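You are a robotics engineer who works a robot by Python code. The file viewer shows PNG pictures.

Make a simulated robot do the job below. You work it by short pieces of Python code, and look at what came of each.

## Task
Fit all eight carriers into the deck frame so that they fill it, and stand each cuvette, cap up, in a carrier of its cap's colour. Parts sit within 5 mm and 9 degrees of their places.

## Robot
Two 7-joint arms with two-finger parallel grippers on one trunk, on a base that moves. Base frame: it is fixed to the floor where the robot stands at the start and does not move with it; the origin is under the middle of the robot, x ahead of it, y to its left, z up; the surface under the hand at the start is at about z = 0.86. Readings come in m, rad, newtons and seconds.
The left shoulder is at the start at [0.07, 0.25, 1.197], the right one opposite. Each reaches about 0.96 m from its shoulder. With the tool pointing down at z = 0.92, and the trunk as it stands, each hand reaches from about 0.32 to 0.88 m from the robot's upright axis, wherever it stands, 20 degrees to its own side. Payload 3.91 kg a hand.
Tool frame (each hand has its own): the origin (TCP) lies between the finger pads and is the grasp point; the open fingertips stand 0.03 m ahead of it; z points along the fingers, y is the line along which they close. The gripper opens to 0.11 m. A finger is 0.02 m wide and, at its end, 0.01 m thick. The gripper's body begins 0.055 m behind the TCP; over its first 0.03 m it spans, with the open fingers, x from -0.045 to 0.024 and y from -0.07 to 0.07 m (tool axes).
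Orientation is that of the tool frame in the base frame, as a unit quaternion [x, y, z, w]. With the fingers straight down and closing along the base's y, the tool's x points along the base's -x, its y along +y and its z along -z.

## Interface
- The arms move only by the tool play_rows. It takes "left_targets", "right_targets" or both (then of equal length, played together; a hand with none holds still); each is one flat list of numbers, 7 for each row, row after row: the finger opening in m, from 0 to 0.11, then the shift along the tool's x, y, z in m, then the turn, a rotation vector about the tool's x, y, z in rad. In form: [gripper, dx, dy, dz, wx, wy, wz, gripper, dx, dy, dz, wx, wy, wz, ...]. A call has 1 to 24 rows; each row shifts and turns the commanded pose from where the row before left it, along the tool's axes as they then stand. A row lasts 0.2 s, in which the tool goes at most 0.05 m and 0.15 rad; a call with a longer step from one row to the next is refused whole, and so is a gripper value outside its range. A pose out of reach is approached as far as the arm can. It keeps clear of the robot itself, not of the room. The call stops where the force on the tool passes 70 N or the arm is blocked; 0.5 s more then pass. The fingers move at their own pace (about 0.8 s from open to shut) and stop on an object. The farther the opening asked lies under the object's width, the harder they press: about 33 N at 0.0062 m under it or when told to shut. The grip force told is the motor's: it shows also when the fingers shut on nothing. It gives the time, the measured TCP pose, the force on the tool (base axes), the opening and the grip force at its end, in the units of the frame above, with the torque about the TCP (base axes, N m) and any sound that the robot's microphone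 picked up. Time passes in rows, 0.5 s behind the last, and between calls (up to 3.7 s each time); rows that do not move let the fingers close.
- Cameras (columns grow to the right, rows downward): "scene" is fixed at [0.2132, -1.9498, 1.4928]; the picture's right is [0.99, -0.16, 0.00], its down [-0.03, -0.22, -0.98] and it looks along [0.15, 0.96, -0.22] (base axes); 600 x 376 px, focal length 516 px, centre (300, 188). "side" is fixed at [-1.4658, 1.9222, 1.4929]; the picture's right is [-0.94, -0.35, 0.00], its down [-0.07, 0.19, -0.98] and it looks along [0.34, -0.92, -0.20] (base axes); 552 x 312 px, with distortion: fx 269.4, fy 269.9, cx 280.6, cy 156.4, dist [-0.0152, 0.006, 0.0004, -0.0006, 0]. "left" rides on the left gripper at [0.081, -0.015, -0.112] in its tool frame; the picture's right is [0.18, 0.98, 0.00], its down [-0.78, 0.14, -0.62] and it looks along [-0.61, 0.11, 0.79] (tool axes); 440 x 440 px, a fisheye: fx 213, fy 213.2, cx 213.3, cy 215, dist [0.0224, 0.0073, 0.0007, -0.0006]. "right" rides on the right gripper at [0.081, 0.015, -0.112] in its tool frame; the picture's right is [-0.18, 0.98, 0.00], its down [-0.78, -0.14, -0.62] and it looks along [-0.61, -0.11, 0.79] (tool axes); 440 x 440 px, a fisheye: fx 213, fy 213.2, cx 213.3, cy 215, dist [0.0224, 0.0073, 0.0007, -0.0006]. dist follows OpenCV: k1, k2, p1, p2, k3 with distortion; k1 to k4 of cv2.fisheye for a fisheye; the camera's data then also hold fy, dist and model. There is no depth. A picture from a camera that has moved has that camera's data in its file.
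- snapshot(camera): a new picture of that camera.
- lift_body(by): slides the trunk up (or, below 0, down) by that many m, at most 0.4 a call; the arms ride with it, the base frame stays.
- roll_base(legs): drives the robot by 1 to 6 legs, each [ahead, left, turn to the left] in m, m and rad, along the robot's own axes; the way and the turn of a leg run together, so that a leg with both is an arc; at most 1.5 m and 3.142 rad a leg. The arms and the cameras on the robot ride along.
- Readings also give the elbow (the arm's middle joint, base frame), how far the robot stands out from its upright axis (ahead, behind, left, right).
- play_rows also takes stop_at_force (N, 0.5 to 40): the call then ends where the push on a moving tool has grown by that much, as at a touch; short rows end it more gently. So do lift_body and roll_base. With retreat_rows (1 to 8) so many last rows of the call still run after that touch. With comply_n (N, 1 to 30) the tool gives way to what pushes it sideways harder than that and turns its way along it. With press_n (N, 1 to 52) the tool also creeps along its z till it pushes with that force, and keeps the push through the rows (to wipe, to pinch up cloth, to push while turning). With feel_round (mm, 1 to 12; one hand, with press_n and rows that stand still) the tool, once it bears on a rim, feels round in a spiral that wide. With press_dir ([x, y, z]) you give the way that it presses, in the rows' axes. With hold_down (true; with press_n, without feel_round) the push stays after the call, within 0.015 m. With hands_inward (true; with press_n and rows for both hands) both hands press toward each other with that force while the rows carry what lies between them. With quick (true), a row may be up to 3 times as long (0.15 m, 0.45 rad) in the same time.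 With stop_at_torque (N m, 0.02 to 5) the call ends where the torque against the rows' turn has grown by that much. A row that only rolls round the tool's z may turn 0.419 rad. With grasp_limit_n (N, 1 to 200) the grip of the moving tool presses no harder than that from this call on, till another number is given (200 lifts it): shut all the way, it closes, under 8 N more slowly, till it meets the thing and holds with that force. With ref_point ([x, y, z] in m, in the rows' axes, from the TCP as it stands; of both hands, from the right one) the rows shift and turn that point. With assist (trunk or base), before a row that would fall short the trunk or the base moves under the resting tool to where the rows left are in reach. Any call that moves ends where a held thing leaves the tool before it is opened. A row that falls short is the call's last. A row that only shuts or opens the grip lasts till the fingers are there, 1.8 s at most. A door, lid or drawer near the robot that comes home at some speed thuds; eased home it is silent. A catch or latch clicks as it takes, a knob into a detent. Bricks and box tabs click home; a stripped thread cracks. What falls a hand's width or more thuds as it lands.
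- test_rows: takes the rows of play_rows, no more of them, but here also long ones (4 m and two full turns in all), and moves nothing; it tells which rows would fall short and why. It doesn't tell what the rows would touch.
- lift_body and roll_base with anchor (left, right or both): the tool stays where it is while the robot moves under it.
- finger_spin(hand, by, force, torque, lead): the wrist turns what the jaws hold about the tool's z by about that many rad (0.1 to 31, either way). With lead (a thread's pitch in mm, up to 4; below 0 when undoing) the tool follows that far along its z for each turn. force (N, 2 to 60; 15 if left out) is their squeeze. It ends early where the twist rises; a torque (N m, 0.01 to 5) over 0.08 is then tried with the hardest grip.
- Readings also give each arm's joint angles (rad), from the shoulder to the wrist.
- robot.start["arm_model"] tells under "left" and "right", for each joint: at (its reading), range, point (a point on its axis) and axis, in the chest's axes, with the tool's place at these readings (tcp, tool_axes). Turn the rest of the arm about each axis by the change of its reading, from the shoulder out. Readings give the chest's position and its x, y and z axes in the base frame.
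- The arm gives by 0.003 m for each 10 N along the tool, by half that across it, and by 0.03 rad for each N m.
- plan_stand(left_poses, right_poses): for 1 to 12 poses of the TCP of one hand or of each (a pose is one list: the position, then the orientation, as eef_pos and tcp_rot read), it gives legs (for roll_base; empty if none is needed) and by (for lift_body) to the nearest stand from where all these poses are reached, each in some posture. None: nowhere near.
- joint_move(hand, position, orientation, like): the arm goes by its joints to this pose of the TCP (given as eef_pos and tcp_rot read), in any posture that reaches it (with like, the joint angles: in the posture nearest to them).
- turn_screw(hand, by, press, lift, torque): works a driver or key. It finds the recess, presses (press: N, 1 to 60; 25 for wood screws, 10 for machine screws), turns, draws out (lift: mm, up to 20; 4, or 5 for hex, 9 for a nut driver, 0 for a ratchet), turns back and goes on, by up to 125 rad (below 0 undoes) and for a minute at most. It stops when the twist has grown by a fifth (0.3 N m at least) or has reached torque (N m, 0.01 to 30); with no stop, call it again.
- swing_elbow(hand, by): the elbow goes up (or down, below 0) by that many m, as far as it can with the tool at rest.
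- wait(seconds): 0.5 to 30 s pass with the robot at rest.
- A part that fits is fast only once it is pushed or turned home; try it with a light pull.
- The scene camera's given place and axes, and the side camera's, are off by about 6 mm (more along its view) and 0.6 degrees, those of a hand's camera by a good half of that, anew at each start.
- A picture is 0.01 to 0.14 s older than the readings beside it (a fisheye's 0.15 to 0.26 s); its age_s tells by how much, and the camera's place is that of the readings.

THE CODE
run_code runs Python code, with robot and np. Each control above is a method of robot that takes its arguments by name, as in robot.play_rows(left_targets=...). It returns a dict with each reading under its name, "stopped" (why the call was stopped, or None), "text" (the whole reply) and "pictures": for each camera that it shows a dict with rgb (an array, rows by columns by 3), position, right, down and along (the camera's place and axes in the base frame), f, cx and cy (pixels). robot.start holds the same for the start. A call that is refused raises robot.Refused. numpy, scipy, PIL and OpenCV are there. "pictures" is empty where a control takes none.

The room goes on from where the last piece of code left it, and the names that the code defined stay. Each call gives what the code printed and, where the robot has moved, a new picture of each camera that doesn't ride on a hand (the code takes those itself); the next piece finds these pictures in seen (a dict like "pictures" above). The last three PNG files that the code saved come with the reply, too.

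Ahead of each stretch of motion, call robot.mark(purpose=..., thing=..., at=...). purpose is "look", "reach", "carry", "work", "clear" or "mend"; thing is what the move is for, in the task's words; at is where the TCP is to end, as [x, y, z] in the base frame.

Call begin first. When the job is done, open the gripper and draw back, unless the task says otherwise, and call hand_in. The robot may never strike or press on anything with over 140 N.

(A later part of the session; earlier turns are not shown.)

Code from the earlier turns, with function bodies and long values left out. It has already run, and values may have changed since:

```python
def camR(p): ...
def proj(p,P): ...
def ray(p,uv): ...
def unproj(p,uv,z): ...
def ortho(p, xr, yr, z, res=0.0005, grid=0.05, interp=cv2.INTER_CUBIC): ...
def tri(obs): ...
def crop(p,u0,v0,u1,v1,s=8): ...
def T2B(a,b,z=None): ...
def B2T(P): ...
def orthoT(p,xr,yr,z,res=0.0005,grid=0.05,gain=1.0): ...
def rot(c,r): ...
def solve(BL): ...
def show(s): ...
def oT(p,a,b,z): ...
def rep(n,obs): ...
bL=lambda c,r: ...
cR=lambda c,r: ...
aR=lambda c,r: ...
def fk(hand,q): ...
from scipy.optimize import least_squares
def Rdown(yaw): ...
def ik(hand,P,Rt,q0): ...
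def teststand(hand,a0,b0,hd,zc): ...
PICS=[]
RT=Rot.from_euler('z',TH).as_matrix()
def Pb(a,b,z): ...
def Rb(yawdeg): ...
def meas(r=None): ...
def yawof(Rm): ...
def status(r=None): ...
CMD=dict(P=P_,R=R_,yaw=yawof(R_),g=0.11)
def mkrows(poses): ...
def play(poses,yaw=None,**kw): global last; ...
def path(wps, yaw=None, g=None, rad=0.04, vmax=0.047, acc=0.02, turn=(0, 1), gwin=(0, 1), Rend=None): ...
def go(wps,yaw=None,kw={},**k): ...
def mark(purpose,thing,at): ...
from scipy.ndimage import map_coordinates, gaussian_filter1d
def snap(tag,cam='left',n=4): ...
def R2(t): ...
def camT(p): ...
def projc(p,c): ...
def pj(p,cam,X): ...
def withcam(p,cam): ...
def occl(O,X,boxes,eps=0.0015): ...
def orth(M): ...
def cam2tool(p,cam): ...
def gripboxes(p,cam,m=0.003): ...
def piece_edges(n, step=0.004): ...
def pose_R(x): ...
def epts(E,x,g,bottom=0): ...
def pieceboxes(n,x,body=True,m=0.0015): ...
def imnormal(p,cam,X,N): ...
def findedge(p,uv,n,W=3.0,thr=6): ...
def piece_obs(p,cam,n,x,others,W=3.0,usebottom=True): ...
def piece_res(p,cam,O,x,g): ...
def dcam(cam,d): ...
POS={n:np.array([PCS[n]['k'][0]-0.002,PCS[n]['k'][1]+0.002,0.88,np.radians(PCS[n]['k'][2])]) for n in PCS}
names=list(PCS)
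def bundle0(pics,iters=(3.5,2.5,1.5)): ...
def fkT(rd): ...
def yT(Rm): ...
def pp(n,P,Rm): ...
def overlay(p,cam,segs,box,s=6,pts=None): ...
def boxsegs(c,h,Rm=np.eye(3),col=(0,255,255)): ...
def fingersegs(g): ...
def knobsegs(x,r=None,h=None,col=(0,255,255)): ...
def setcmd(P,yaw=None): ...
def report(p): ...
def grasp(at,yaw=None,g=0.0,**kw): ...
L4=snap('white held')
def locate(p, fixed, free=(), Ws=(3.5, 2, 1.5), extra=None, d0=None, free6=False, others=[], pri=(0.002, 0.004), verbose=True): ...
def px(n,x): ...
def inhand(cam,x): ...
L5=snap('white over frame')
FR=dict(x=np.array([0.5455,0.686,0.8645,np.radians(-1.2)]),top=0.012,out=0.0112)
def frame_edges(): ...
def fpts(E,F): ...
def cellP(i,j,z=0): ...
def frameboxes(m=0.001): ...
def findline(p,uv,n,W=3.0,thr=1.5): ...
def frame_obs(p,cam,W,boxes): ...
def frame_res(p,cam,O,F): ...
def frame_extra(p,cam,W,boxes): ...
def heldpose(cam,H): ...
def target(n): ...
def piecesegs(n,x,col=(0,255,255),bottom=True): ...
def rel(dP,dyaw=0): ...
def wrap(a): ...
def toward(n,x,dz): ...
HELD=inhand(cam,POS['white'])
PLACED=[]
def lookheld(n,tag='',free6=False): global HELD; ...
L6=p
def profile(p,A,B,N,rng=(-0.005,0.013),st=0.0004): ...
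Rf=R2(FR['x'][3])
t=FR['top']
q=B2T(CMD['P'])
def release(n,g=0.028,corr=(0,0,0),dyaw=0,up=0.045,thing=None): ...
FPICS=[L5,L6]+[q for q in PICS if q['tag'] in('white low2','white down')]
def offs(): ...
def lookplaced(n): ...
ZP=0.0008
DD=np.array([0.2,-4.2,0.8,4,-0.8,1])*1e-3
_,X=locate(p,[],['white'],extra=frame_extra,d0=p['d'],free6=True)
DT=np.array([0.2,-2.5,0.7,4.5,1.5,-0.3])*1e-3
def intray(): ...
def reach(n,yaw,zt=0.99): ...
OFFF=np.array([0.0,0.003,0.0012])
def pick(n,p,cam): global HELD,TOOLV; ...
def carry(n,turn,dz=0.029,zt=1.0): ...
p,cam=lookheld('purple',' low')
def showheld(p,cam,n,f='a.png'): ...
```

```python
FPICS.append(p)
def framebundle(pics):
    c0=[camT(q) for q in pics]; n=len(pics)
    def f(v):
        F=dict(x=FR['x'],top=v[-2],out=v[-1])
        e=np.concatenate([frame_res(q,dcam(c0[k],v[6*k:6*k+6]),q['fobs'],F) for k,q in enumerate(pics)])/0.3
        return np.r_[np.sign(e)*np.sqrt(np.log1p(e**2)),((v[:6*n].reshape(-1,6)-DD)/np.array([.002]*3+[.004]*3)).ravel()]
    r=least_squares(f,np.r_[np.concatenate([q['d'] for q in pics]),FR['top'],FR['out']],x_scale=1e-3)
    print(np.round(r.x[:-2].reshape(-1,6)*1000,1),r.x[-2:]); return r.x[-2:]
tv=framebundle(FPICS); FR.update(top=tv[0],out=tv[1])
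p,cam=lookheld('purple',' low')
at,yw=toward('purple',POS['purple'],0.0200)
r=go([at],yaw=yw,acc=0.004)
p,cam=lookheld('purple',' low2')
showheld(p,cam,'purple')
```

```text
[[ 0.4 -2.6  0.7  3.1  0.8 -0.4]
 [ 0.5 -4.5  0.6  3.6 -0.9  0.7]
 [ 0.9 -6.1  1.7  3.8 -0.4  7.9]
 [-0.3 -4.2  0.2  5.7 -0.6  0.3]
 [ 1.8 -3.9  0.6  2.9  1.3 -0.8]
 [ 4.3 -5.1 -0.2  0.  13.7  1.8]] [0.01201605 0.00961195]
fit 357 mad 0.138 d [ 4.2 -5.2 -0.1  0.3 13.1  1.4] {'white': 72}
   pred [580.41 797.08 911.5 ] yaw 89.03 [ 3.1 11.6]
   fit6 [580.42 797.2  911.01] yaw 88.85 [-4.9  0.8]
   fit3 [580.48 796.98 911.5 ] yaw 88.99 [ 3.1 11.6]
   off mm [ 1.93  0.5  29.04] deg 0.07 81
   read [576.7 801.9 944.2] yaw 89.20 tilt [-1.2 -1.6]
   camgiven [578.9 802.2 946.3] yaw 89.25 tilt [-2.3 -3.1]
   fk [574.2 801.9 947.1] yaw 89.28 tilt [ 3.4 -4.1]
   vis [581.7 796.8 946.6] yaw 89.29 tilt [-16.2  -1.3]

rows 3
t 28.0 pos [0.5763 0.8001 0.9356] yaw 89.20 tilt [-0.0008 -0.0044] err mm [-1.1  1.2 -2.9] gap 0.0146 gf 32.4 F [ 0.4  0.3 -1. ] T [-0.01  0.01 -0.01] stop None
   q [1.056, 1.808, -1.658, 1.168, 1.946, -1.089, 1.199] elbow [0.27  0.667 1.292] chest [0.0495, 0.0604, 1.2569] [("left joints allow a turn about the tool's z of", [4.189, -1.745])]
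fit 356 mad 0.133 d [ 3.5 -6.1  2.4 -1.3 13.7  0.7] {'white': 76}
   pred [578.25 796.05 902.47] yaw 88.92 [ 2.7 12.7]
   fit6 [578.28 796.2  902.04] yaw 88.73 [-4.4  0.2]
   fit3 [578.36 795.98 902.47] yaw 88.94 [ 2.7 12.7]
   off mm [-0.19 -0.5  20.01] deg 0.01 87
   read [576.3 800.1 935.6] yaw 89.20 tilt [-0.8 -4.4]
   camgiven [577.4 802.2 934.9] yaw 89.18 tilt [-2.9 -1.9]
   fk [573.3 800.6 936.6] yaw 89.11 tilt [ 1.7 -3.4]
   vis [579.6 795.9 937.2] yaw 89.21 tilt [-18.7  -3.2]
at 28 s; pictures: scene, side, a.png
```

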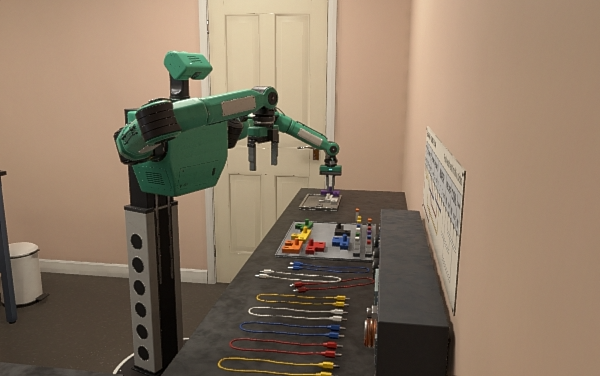

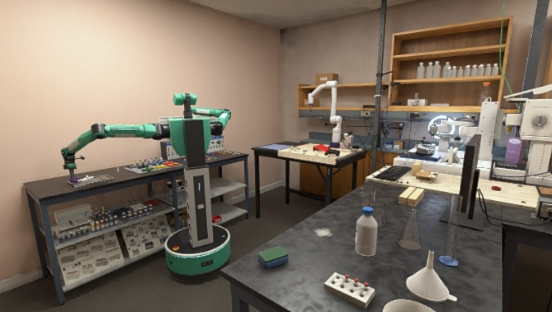

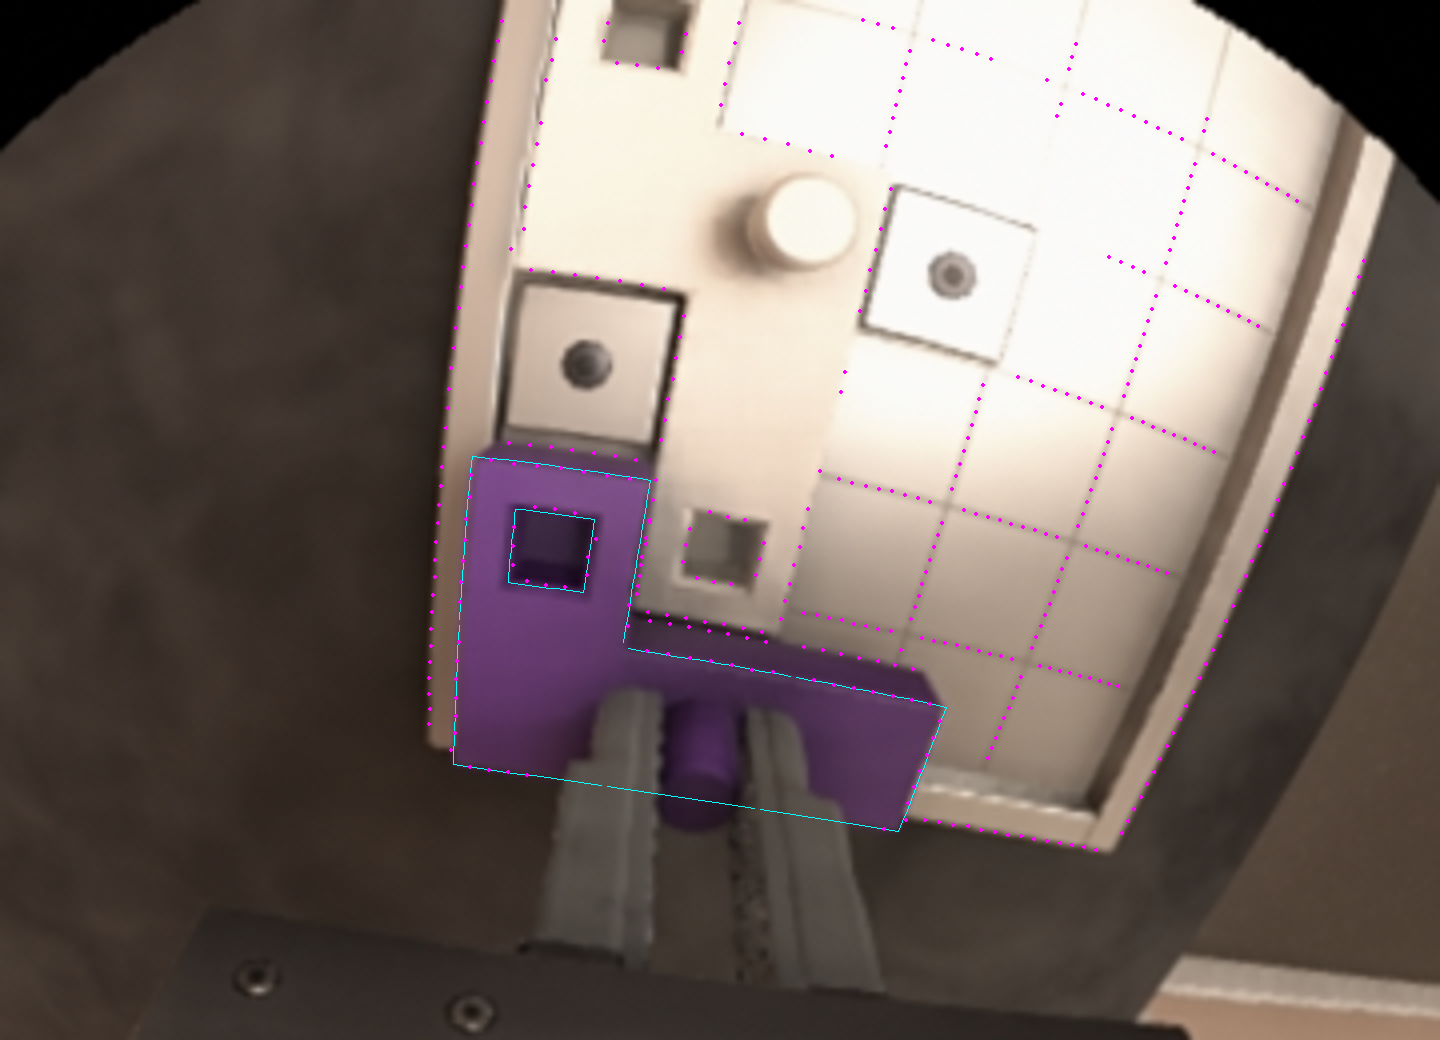

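```python
def lower(n,bias=(0,0),drift=(0.0003,0.0004),byaw=0):
    x0=POS[n].copy(); z0=B2T(CMD['P'])[2]
    at,yw=toward(n,POS[n],-0.0003); at[:2]+=bias; yw+=byaw; H=z0-at[2]; ps=[]
    for dz in (0.001,0.0035,0.008,0.013,H-0.003,H):
        ps.append((RT@np.r_[at[:2]+np.array(drift)*dz/H,z0-dz],Rb(yw),0.0))
    r=play(ps,yaw=yw,stop_at_force=6)
    p,cam=lookheld(n,' down')
    if r['stopped']: q=B2T(CMD['P']); setcmd((q[0],q[1],z0+POS[n][2]-x0[2]))
    return p,cam
p,cam=lower('purple')
showheld(p,cam,'purple')
```

```text
t 29.6 pos [0.5766 0.8005 0.9163] yaw 89.11 tilt [ 0.0004 -0.0028] err mm [-1.3  0.7 -1.9] gap 0.0146 gf 33.0 F [-0.3 -0.6  3.3] T [-0.07 -0.07 -0.01] stop None
   q [1.049, 1.782, -1.702, 1.145, 1.983, -1.045, 1.18] elbow [0.28  0.665 1.286] chest [0.0487, 0.06, 1.257] [("left joints allow a turn about the tool's z of", [4.189, -1.745])]
fit 341 mad 0.149 d [ 3.6 -4.6 -0.2 -3.2 18.4  2. ] {'white': 70}
   pred [578.56 795.69 882.98] yaw 88.96 [-0.6 13.8]
   fit6 [578.77 796.01 882.12] yaw 89.31 [ 2.4 20.5]
   fit3 [578.68 795.74 882.98] yaw 89.21 [-0.6 13.8]
   off mm [ 0.14 -0.74  0.52] deg 0.29 80
   read [576.6 800.5 916.3] yaw 89.11 tilt [ 0.4 -2.8]
   camgiven [578.3 800.7 918. ] yaw 89.14 tilt [ 0.7 -3.3]
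   fk [573.4 800.3 918.7] yaw 89.11 tilt [ 5.1 -5.9]
   vis [579.8 795.7 917.9] yaw 89.26 tilt [-18.2  -6. ]
at 30 s; pictures: scene, side, a.png
```

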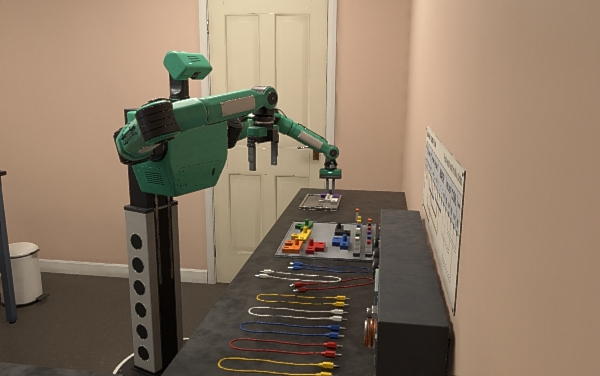

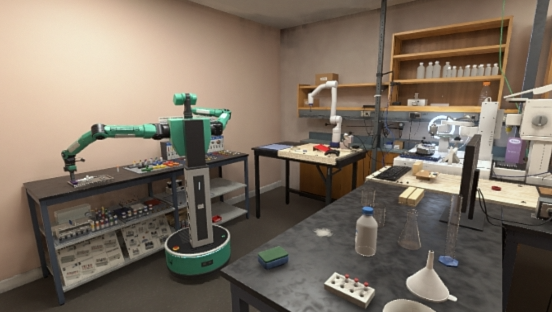

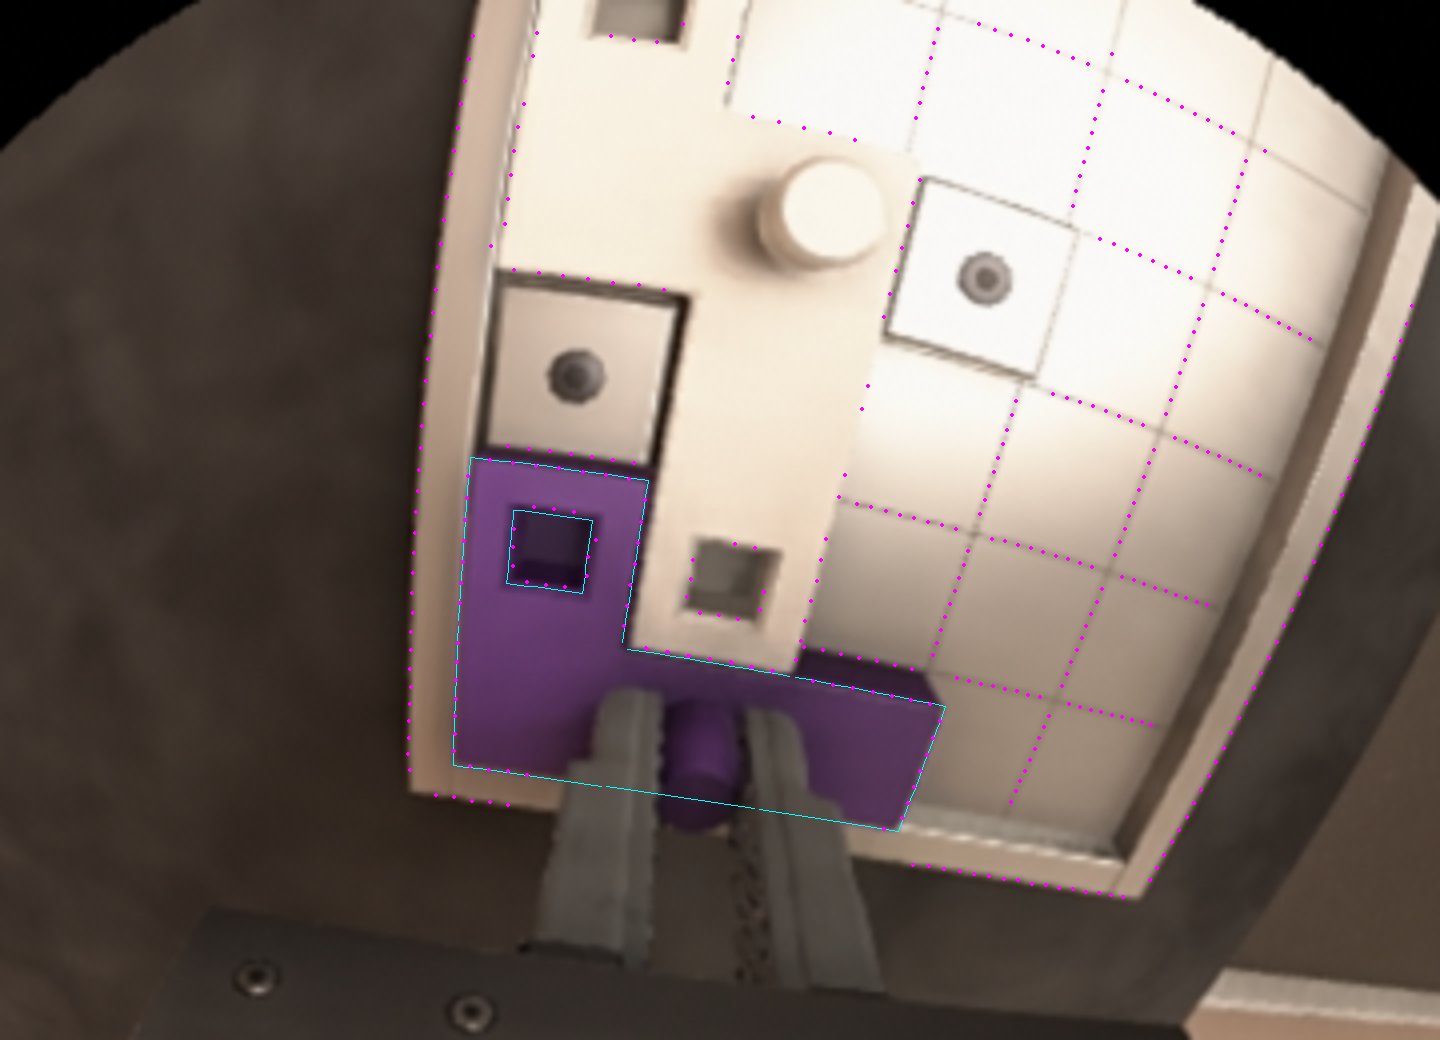

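```python
DD=np.array([3.5,-5,0.5,0,10,1])*1e-3
release('purple',corr=(0,0.0011,0.0005),dyaw=-0.1)
p,cam=lookplaced('purple'); report(p); showheld(p,cam,'purple')
p,cam=reach('red',0)
crop(p,0,0,440,300,3).save('b.png')
```

```text
t 31.3 pos [0.5756 0.8018 0.961 ] yaw 89.11 tilt [-0.0008 -0.0044] err mm [-2.2  0.8 -2.7] gap 0.0275 gf 0.2 F [ 0.1 -0.2  0.2] T [-0.02 -0.02  0.04] stop None
   q [1.098, 1.84, -1.616, 1.185, 1.901, -1.161, 1.211] elbow [0.256 0.668 1.293] chest [0.049, 0.0603, 1.2568] [("left joints allow a turn about the tool's z of", [4.189, -1.745])]
fit 424 mad 0.134 d [ 4.8 -4.3 -0.4 -1.8 15.4  2.6] {'white': 91, 'purple': 65}
    white off [0.02 0.15 0.8 ] deg -0.26
    purple off [0.52 0.03 0.8 ] deg -0.53
   read [575.6 801.8 961. ] yaw 89.11 tilt [-0.8 -4.4]
   camgiven [576.9 801.9 962.7] yaw 89.10 tilt [-2.5 -4.4]
   fk [572.5 802.1 963.9] yaw 89.17 tilt [ 3.2 -6.5]
   vis [579.8 797.3 962.3] yaw 89.25 tilt [-17.9  -6.3]

rows 21
t 35.9 pos [ 0.5791 -0.0213  0.9488] yaw -0.11 tilt [ 0.0043 -0.0014] err mm [ 0.6  0.8 -1.2] gap 0.0337 gf 0.1 F [-0.1 -0.7  0.2] T [ 0.02 -0.02  0.03] stop None
   q [1.208, 0.595, -1.412, 1.824, 1.264, -1.597, 1.581] elbow [0.558 0.349 1.14 ] chest [0.05, 0.0567, 1.2544] [("left joints allow a turn about the tool's z of", [4.538, -1.571])]
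fit 409 mad 0.160 d [ 1.6 -2.1  2.8  1.7  7.9  8.2] {'orange': 102, 'yellow': 96, 'green': 75, 'red': 75, 'black': 49, 'blue': 12}
   read [579.1 -21.3 948.8] yaw -0.11 tilt [ 4.3 -1.4]
   camgiven [577.6 -21.  949.5] yaw -0.09 tilt [0.4 2.1]
   fk [575.3 -21.5 950. ] yaw -0.15 tilt [5.2 0. ]
   vis [578.2 -22.2 951.6] yaw 0.38 tilt [-7.5  3.7]

  knob [578.5 -22.1]
at 36 s; pictures: scene, side, a.png, b.png
```

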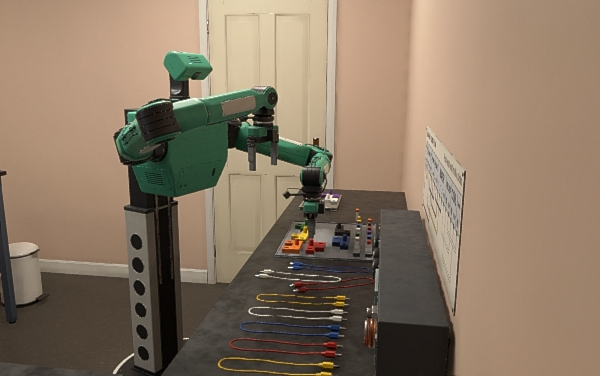

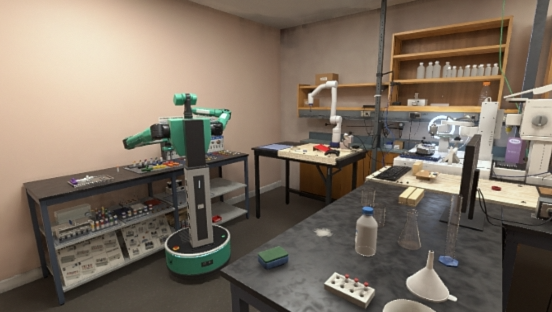

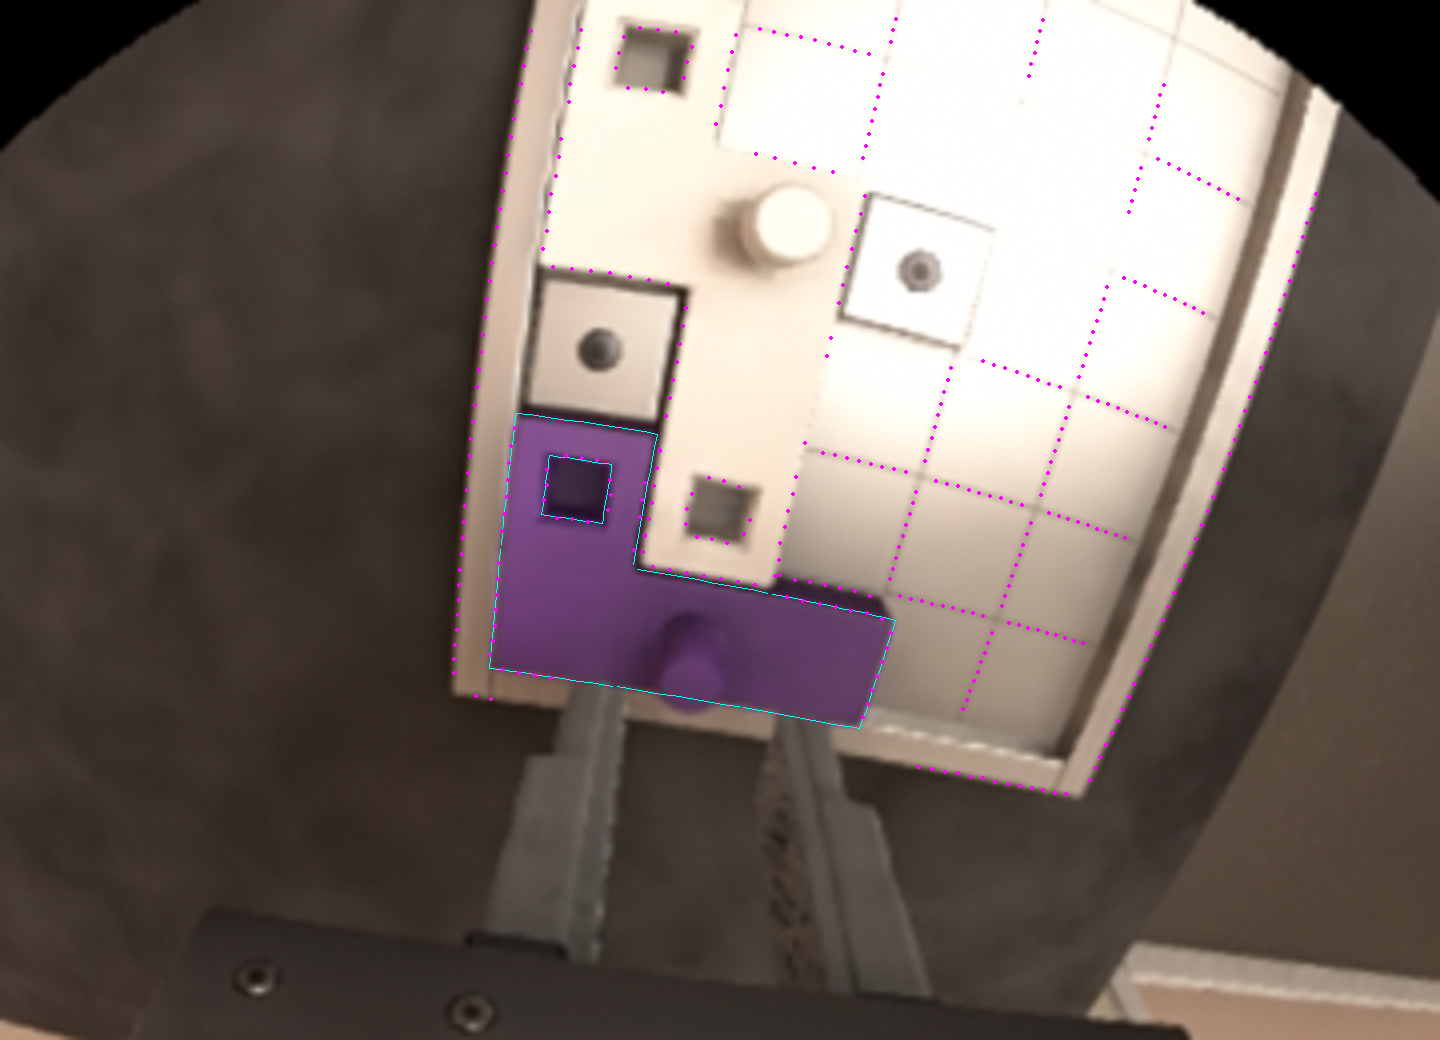

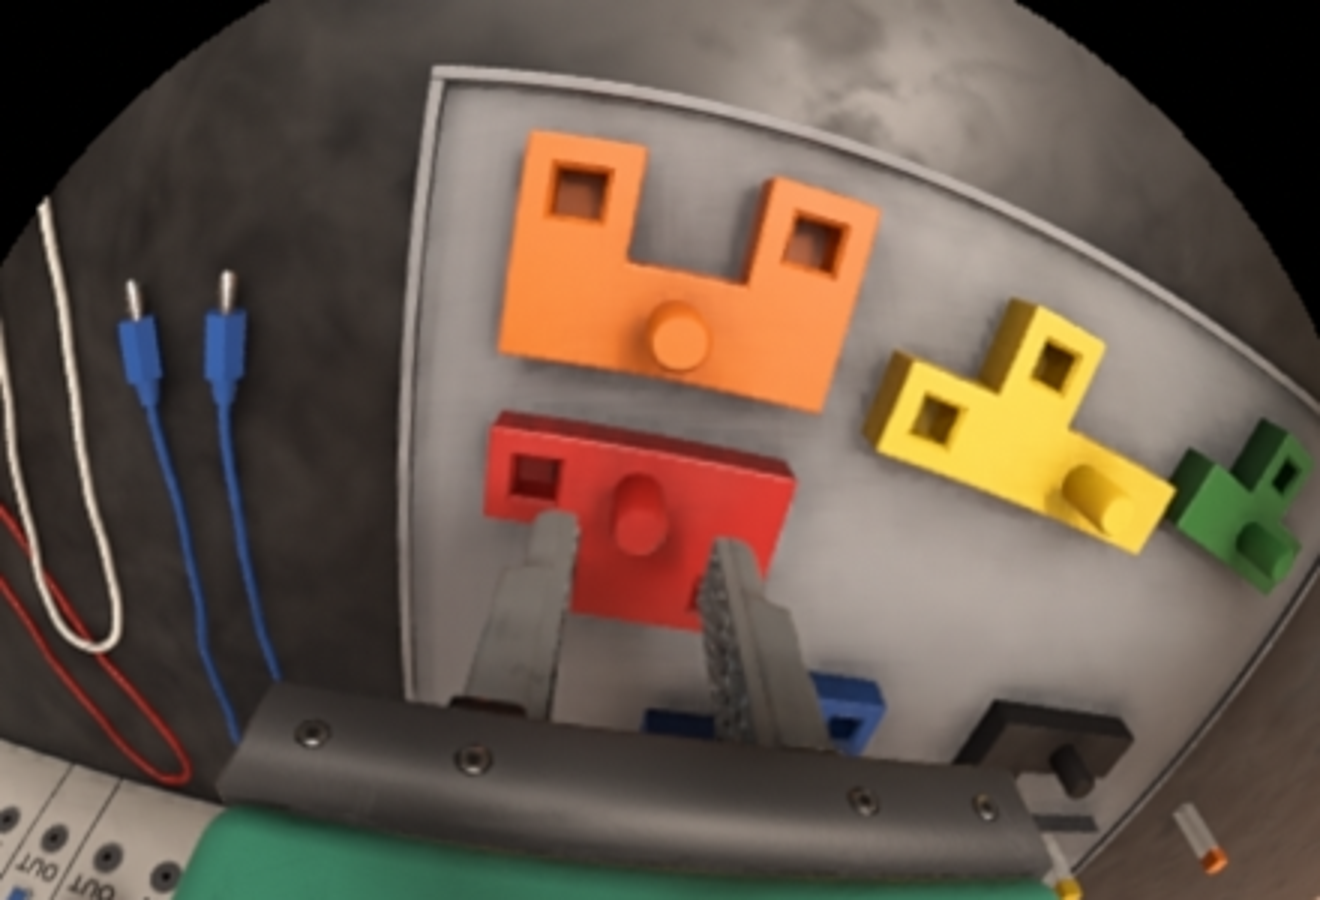

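```python
OFFF=np.array([-0.002,0.003,0.0007])
p,cam=pick('red',p,cam)
carry('red',90,dz=0.027)
p,cam=lookheld('red',' low')
at,yw=toward('red',POS['red'],0.0195)
r=go([at],yaw=yw,acc=0.004)
p,cam=lookheld('red',' low2')
showheld(p,cam,'red')
```

```text
t 37.3 pos [ 0.58   -0.0199  0.9146] yaw 0.01 tilt [-0.002  -0.0003] err mm [1.2 2.1 0. ] gap 0.015 gf 32.5 F [0.6 3.3 4.1] T [-0.02 -0.05  0.01] stop None
   q [1.159, 0.588, -1.433, 1.787, 1.216, -1.55, 1.562] elbow [0.554 0.35  1.123] chest [0.0496, 0.0566, 1.2544] [("left joints allow a turn about the tool's z of", [4.538, -1.745])]
fit 312 mad 0.170 d [ 0.  -0.5  1.1  3.6  0.8 -1.7] {'orange': 102, 'yellow': 89, 'green': 35, 'black': 17, 'red': 69}
   before [578.49 -22.12 881.48] yaw -0.21 []
   after [578.8  -22.45 881.48] yaw -0.14 []
   read [580.  -19.9 914.6] yaw 0.01 tilt [-2.  -0.3]
   camgiven [578.8 -22.9 915.5] yaw 0.05 tilt [-1.6  1.4]
   fk [576.7 -21.4 915.2] yaw 0.02 tilt [2.2 0.3]
   vis [578.8 -23.1 916.6] yaw -0.05 tilt [-2.3  5. ]

rows 22
t 42.2 pos [0.5115 0.7695 0.9415] yaw 89.11 tilt [-0.0008 -0.0044] err mm [-1.1  0.8 -3.7] gap 0.015 gf 33.1 F [-0.2 -0.5 -0.9] T [-0.01  0.02 -0.01] stop None
   q [1.108, 1.991, -1.717, 1.456, 1.861, -1.037, 1.306] elbow [0.201 0.672 1.317] chest [0.0488, 0.0594, 1.2553] [("left joints allow a turn about the tool's z of", [4.363, -1.745])]
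fit 423 mad 0.124 d [ 4.4 -4.7  2.4 -3.9 11.5 -0.2] {'white': 116, 'purple': 59}
   pred [513.1  764.44 910.07] yaw 89.01 [-4.9  8.1]
   fit6 [512.98 764.06 910.85] yaw 88.83 [-8.   1.6]
   fit3 [513.01 764.39 910.07] yaw 89.03 [-4.9  8.1]
   off mm [-0.95 -1.29 27.62] deg 0.11 71
   read [511.5 769.5 941.5] yaw 89.11 tilt [-0.8 -4.4]
   camgiven [510.9 769.8 942.9] yaw 89.11 tilt [-1.6 -3.3]
   fk [507.7 768.5 943.6] yaw 89.03 tilt [ 1.7 -6. ]
   vis [514.  764.7 945. ] yaw 89.08 tilt [-12.2  -8.2]

rows 3
t 43.2 pos [0.5121 0.7714 0.933 ] yaw 89.11 tilt [-0.0008 -0.0044] err mm [-1.4  1.4 -4.1] gap 0.015 gf 33.6 F [-0.5 -0.6 -1.8] T [ 0.02 -0.03 -0.02] stop None
   q [1.11, 1.977, -1.738, 1.442, 1.868, -1.018, 1.3] elbow [0.204 0.672 1.316] chest [0.0488, 0.0594, 1.2553] [("left joints allow a turn about the tool's z of", [4.189, -1.745])]
fit 438 mad 0.125 d [ 3.9 -5.1  2.  -1.4 12.2  1. ] {'white': 116, 'purple': 59}
   pred [515.37 765.66 901.58] yaw 89.02 [-4.3  7.9]
   fit6 [515.15 764.88 903.29] yaw 89.39 [-8.6 23.1]
   fit3 [515.34 765.59 901.58] yaw 89.06 [-4.3  7.9]
   off mm [ 1.38 -0.09 19.13] deg 0.13 71
   read [512.1 771.4 933. ] yaw 89.11 tilt [-0.8 -4.4]
   camgiven [513.9 771.1 934.6] yaw 89.06 tilt [-0.7 -5.2]
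   fk [508.8 769.8 935. ] yaw 89.05 tilt [ 2.6 -5.8]
   vis [516.3 765.8 936.6] yaw 89.11 tilt [-12.8  -6.7]
at 43 s; pictures: scene, side, a.png
```

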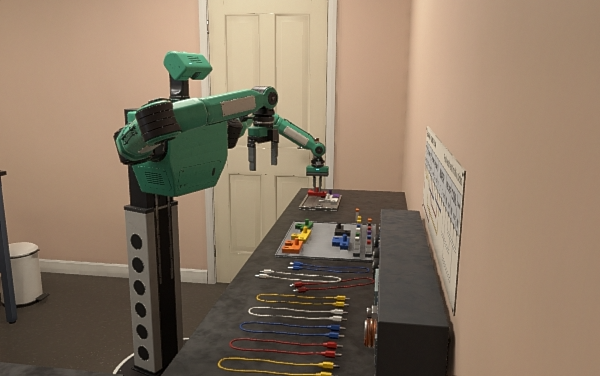

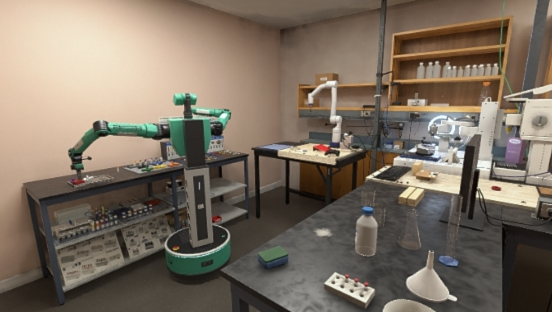

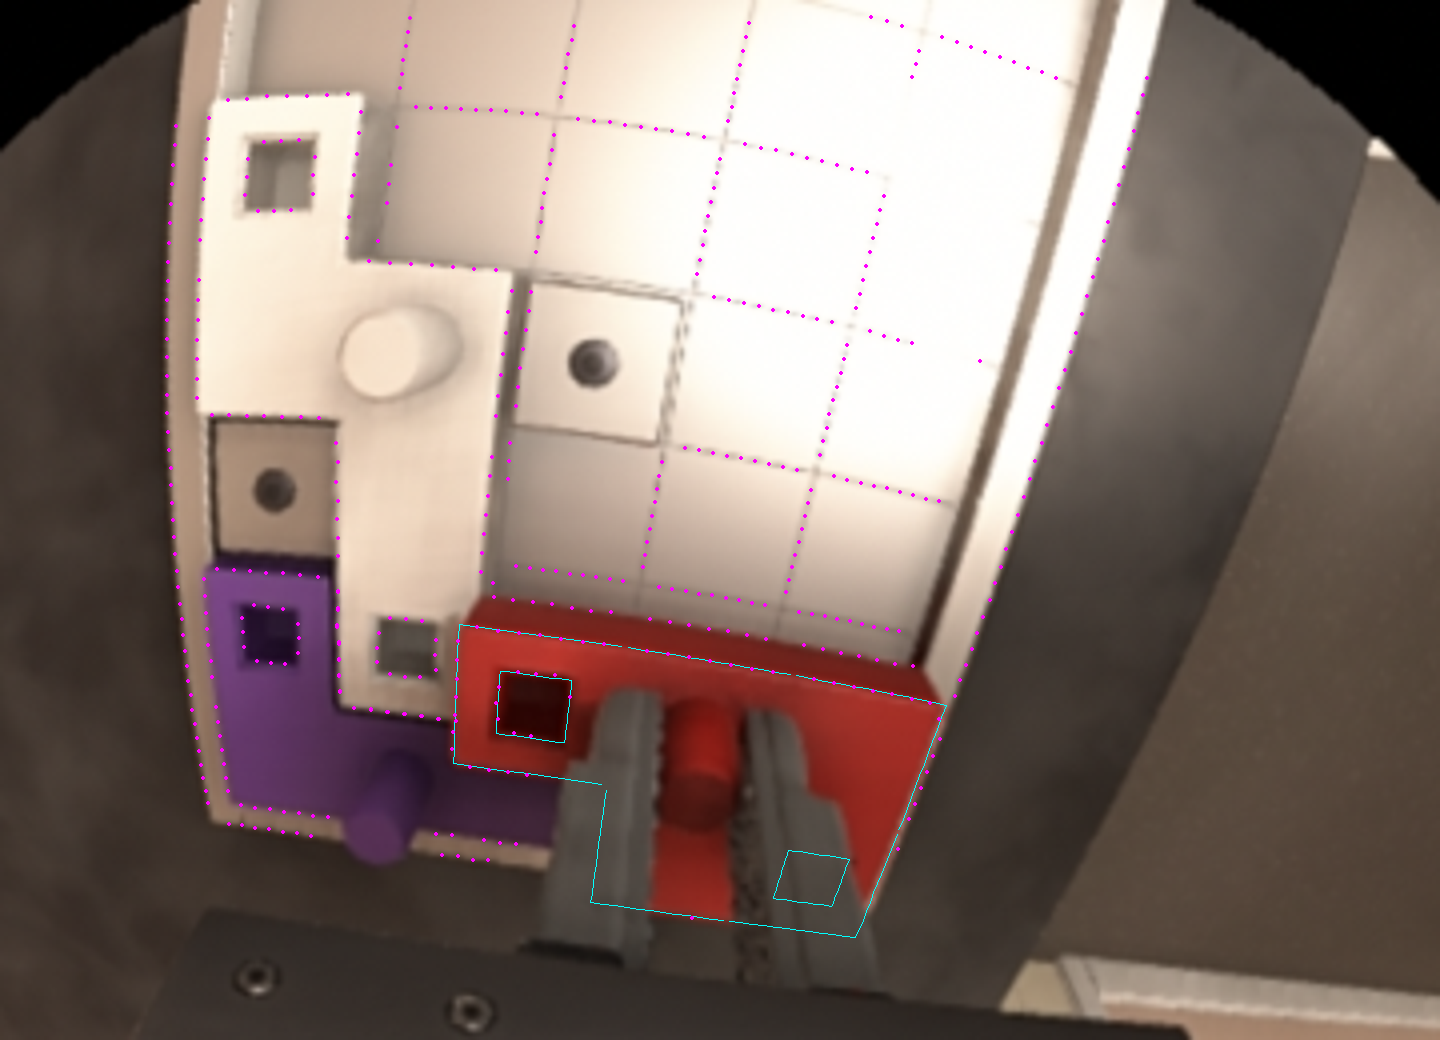

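```python
def lower(n,bias=(0,0),drift=(0.0,0.0005),byaw=0):
    x0=POS[n].copy(); z0=B2T(CMD['P'])[2]
    at,yw=toward(n,POS[n],0.0001); at[:2]+=bias; yw+=byaw; H=z0-at[2]; ps=[]
    for dz in (0.0003,0.0015,0.004,0.008,0.013,H-0.002,H):
        ps.append((RT@np.r_[at[:2]+np.array(drift)*dz/H,z0-dz],Rb(yw),0.0))
    r=play(ps,yaw=yw,stop_at_force=6)
    p,cam=lookheld(n,' down')
    if r['stopped']: q=B2T(CMD['P']); setcmd((q[0],q[1],z0+POS[n][2]-x0[2]))
    return p,cam
p,cam=lower('red',bias=(0,0.0001))
showheld(p,cam,'red')
```

```text
t 44.9 pos [0.5113 0.7717 0.9156] yaw 89.11 tilt [ 0.0004 -0.0028] err mm [-0.9  1.  -2.5] gap 0.015 gf 33.3 F [1.2 0.9 2.8] T [ 0.02  0.07 -0.04] stop None
   q [1.112, 1.955, -1.784, 1.424, 1.881, -0.972, 1.292] elbow [0.216 0.675 1.31 ] chest [0.0485, 0.0591, 1.2554] [("left joints allow a turn about the tool's z of", [4.189, -1.745])]
fit 435 mad 0.128 d [ 4.7 -6.   2.  -4.9 12.9  2.6] {'white': 115, 'purple': 62}
   pred [513.84 767.17 883.74] yaw 89.04 [-4.2  7.6]
   fit6 [513.82 767.32 883.2 ] yaw 89.15 [-7.7 11.9]
   fit3 [513.84 767.09 883.74] yaw 89.02 [-4.2  7.6]
   off mm [-0.12  1.41  1.28] deg 0.10 67
   read [511.3 771.7 915.6] yaw 89.11 tilt [ 0.4 -2.8]
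   camgiven [511.7 773.9 917.1] yaw 88.99 tilt [ 0.3 -1.5]
   fk [507.7 771.4 917.6] yaw 89.15 tilt [ 5.6 -2.4]
   vis [514.8 767.3 918.8] yaw 89.14 tilt [-12.5  -6.4]
at 45 s; pictures: scene, side, a.png
```

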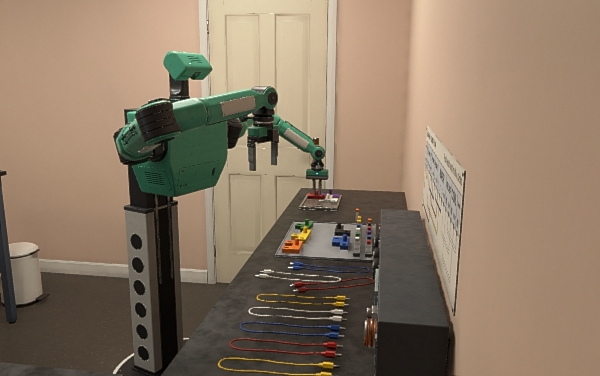

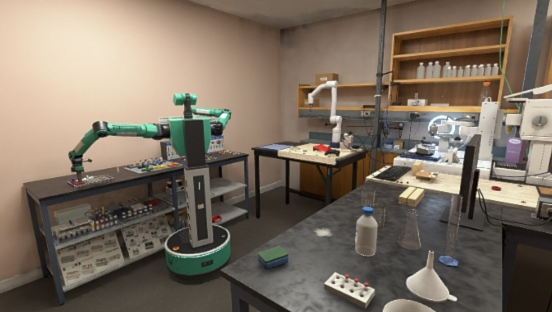

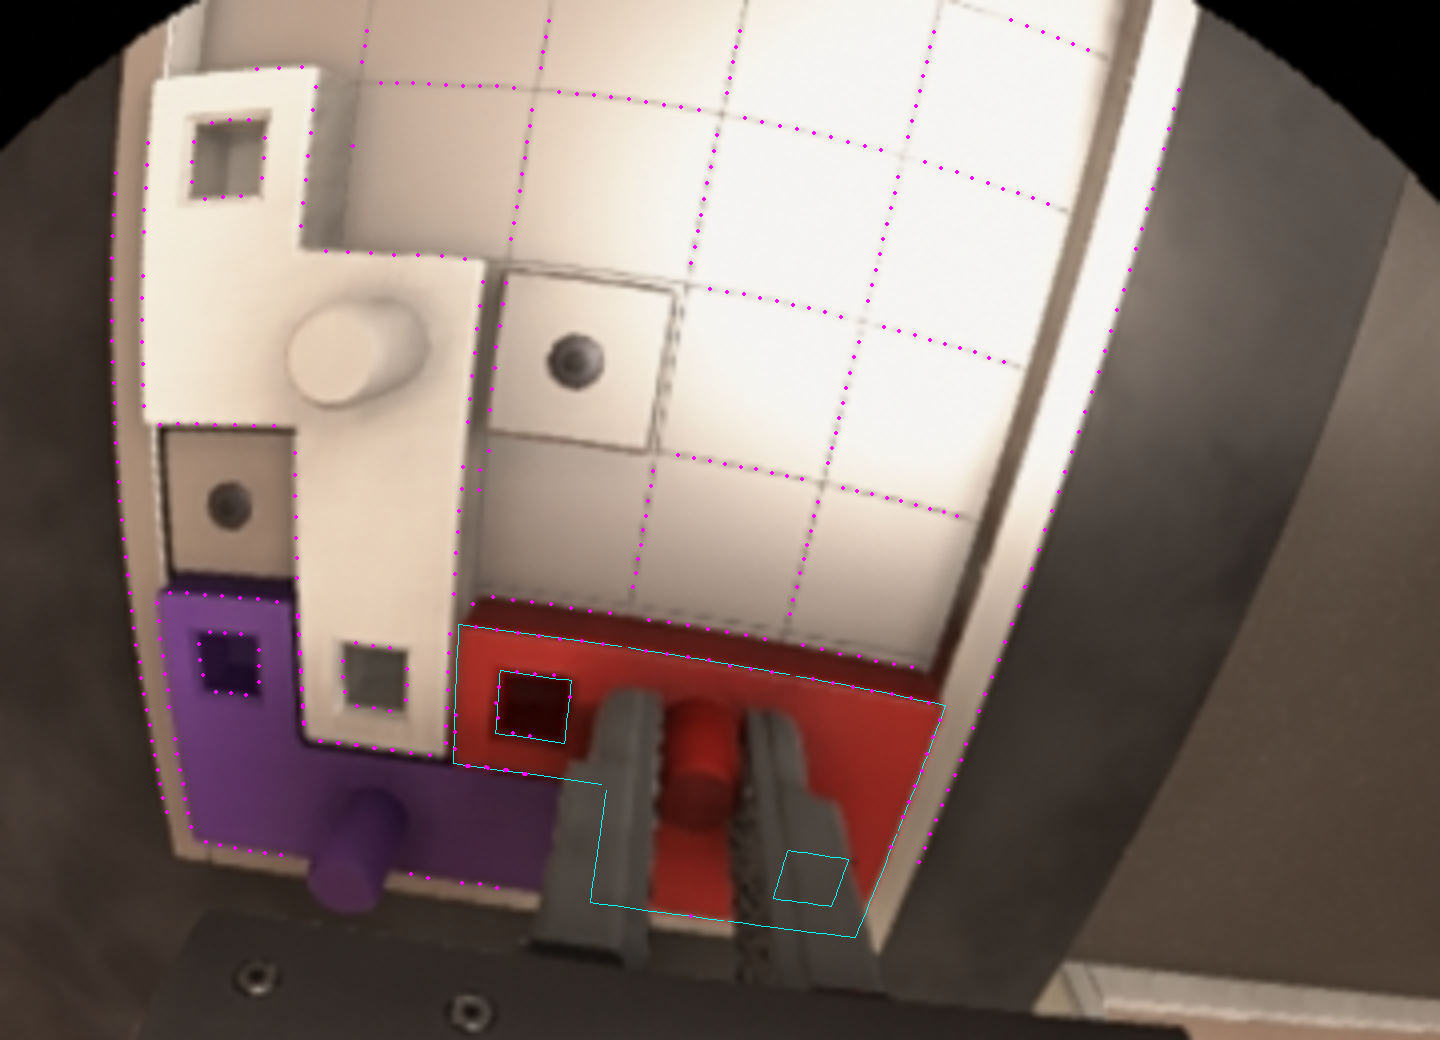

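```python
def lookplaced(n,refit=()):
    p=snap(n+' placed'); POS[n]=np.r_[POS[n][:2],target(n)[2]+ZP,POS[n][3]]
    fr=[n]+list(refit)
    cam,X=locate(p,[m for m in PLACED if m not in fr],fr,extra=frame_extra,d0=DD,Ws=(4,2.5,1.5)); POS.update(X); PLACED.append(n); offs(); p['placed']=list(PLACED); FPICS.append(p); return p,cam
release('red')
p,cam=lookplaced('red',['purple','white']); report(p); showheld(p,cam,'red')
p,cam=reach('blue',0)
crop(p,0,0,440,300,3).save('b.png')
```

```text
t 46.4 pos [0.5109 0.7709 0.9617] yaw 89.11 tilt [ 0.0004 -0.0028] err mm [-1.3  0.3 -1.4] gap 0.0278 gf 0.1 F [ 0.3  0.2 -0.1] T [-0.02  0.03  0.01] stop None
   q [1.114, 2.014, -1.677, 1.464, 1.848, -1.082, 1.307] elbow [0.194 0.671 1.32 ] chest [0.0487, 0.0595, 1.2554] [("left joints allow a turn about the tool's z of", [4.189, -1.745])]
fit 462 mad 0.123 d [ 3.  -5.  -0.   1.6  9.4  1.5] {'red': 75, 'purple': 67, 'white': 98}
    white off [-0.13  0.04  0.8 ] deg -0.03
    purple off [-0.48 -0.1   0.8 ] deg 0.82
    red off [-0.77  0.97  0.8 ] deg -0.12
   read [510.9 770.9 961.7] yaw 89.11 tilt [ 0.4 -2.8]
   camgiven [512.1 771.8 962.4] yaw 89.02 tilt [-0.8 -5.2]
   fk [507.2 771.5 962.5] yaw 89.07 tilt [ 2.8 -2.7]
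   vis [514.  766.9 962.6] yaw 89.11 tilt [-10.1  -3.6]

rows 19
t 51.3 pos [0.6974 0.0498 0.9475] yaw 0.14 tilt [-0.0023  0.0017] err mm [ 1.7  2.5 -2.5] gap 0.0338 gf 0.0 F [ 0.6 -0.5 -0.7] T [-0.   -0.02 -0.04] stop None
   q [1.218, 0.709, -1.356, 1.585, 1.304, -1.553, 1.232] elbow [0.553 0.394 1.152] chest [0.0507, 0.0572, 1.2568] [("left joints allow a turn about the tool's z of", [4.189, -1.745])]
fit 201 mad 0.186 d [-2.  -4.4  0.7  5.6  3.4 -1.6] {'yellow': 49, 'black': 67, 'blue': 85}
   read [697.4  49.8 947.5] yaw 0.14 tilt [-2.3  1.7]
   camgiven [698.7  50.7 949.1] yaw 0.07 tilt [0.  0.1]
   fk [694.7  50.4 950.4] yaw -0.01 tilt [ 1.2 -0.8]
   vis [696.3  46.8 949.6] yaw -0.02 tilt [-3.4  5.7]

  knob [695.7  47.3]
at 51 s; pictures: scene, side, a.png, b.png
```

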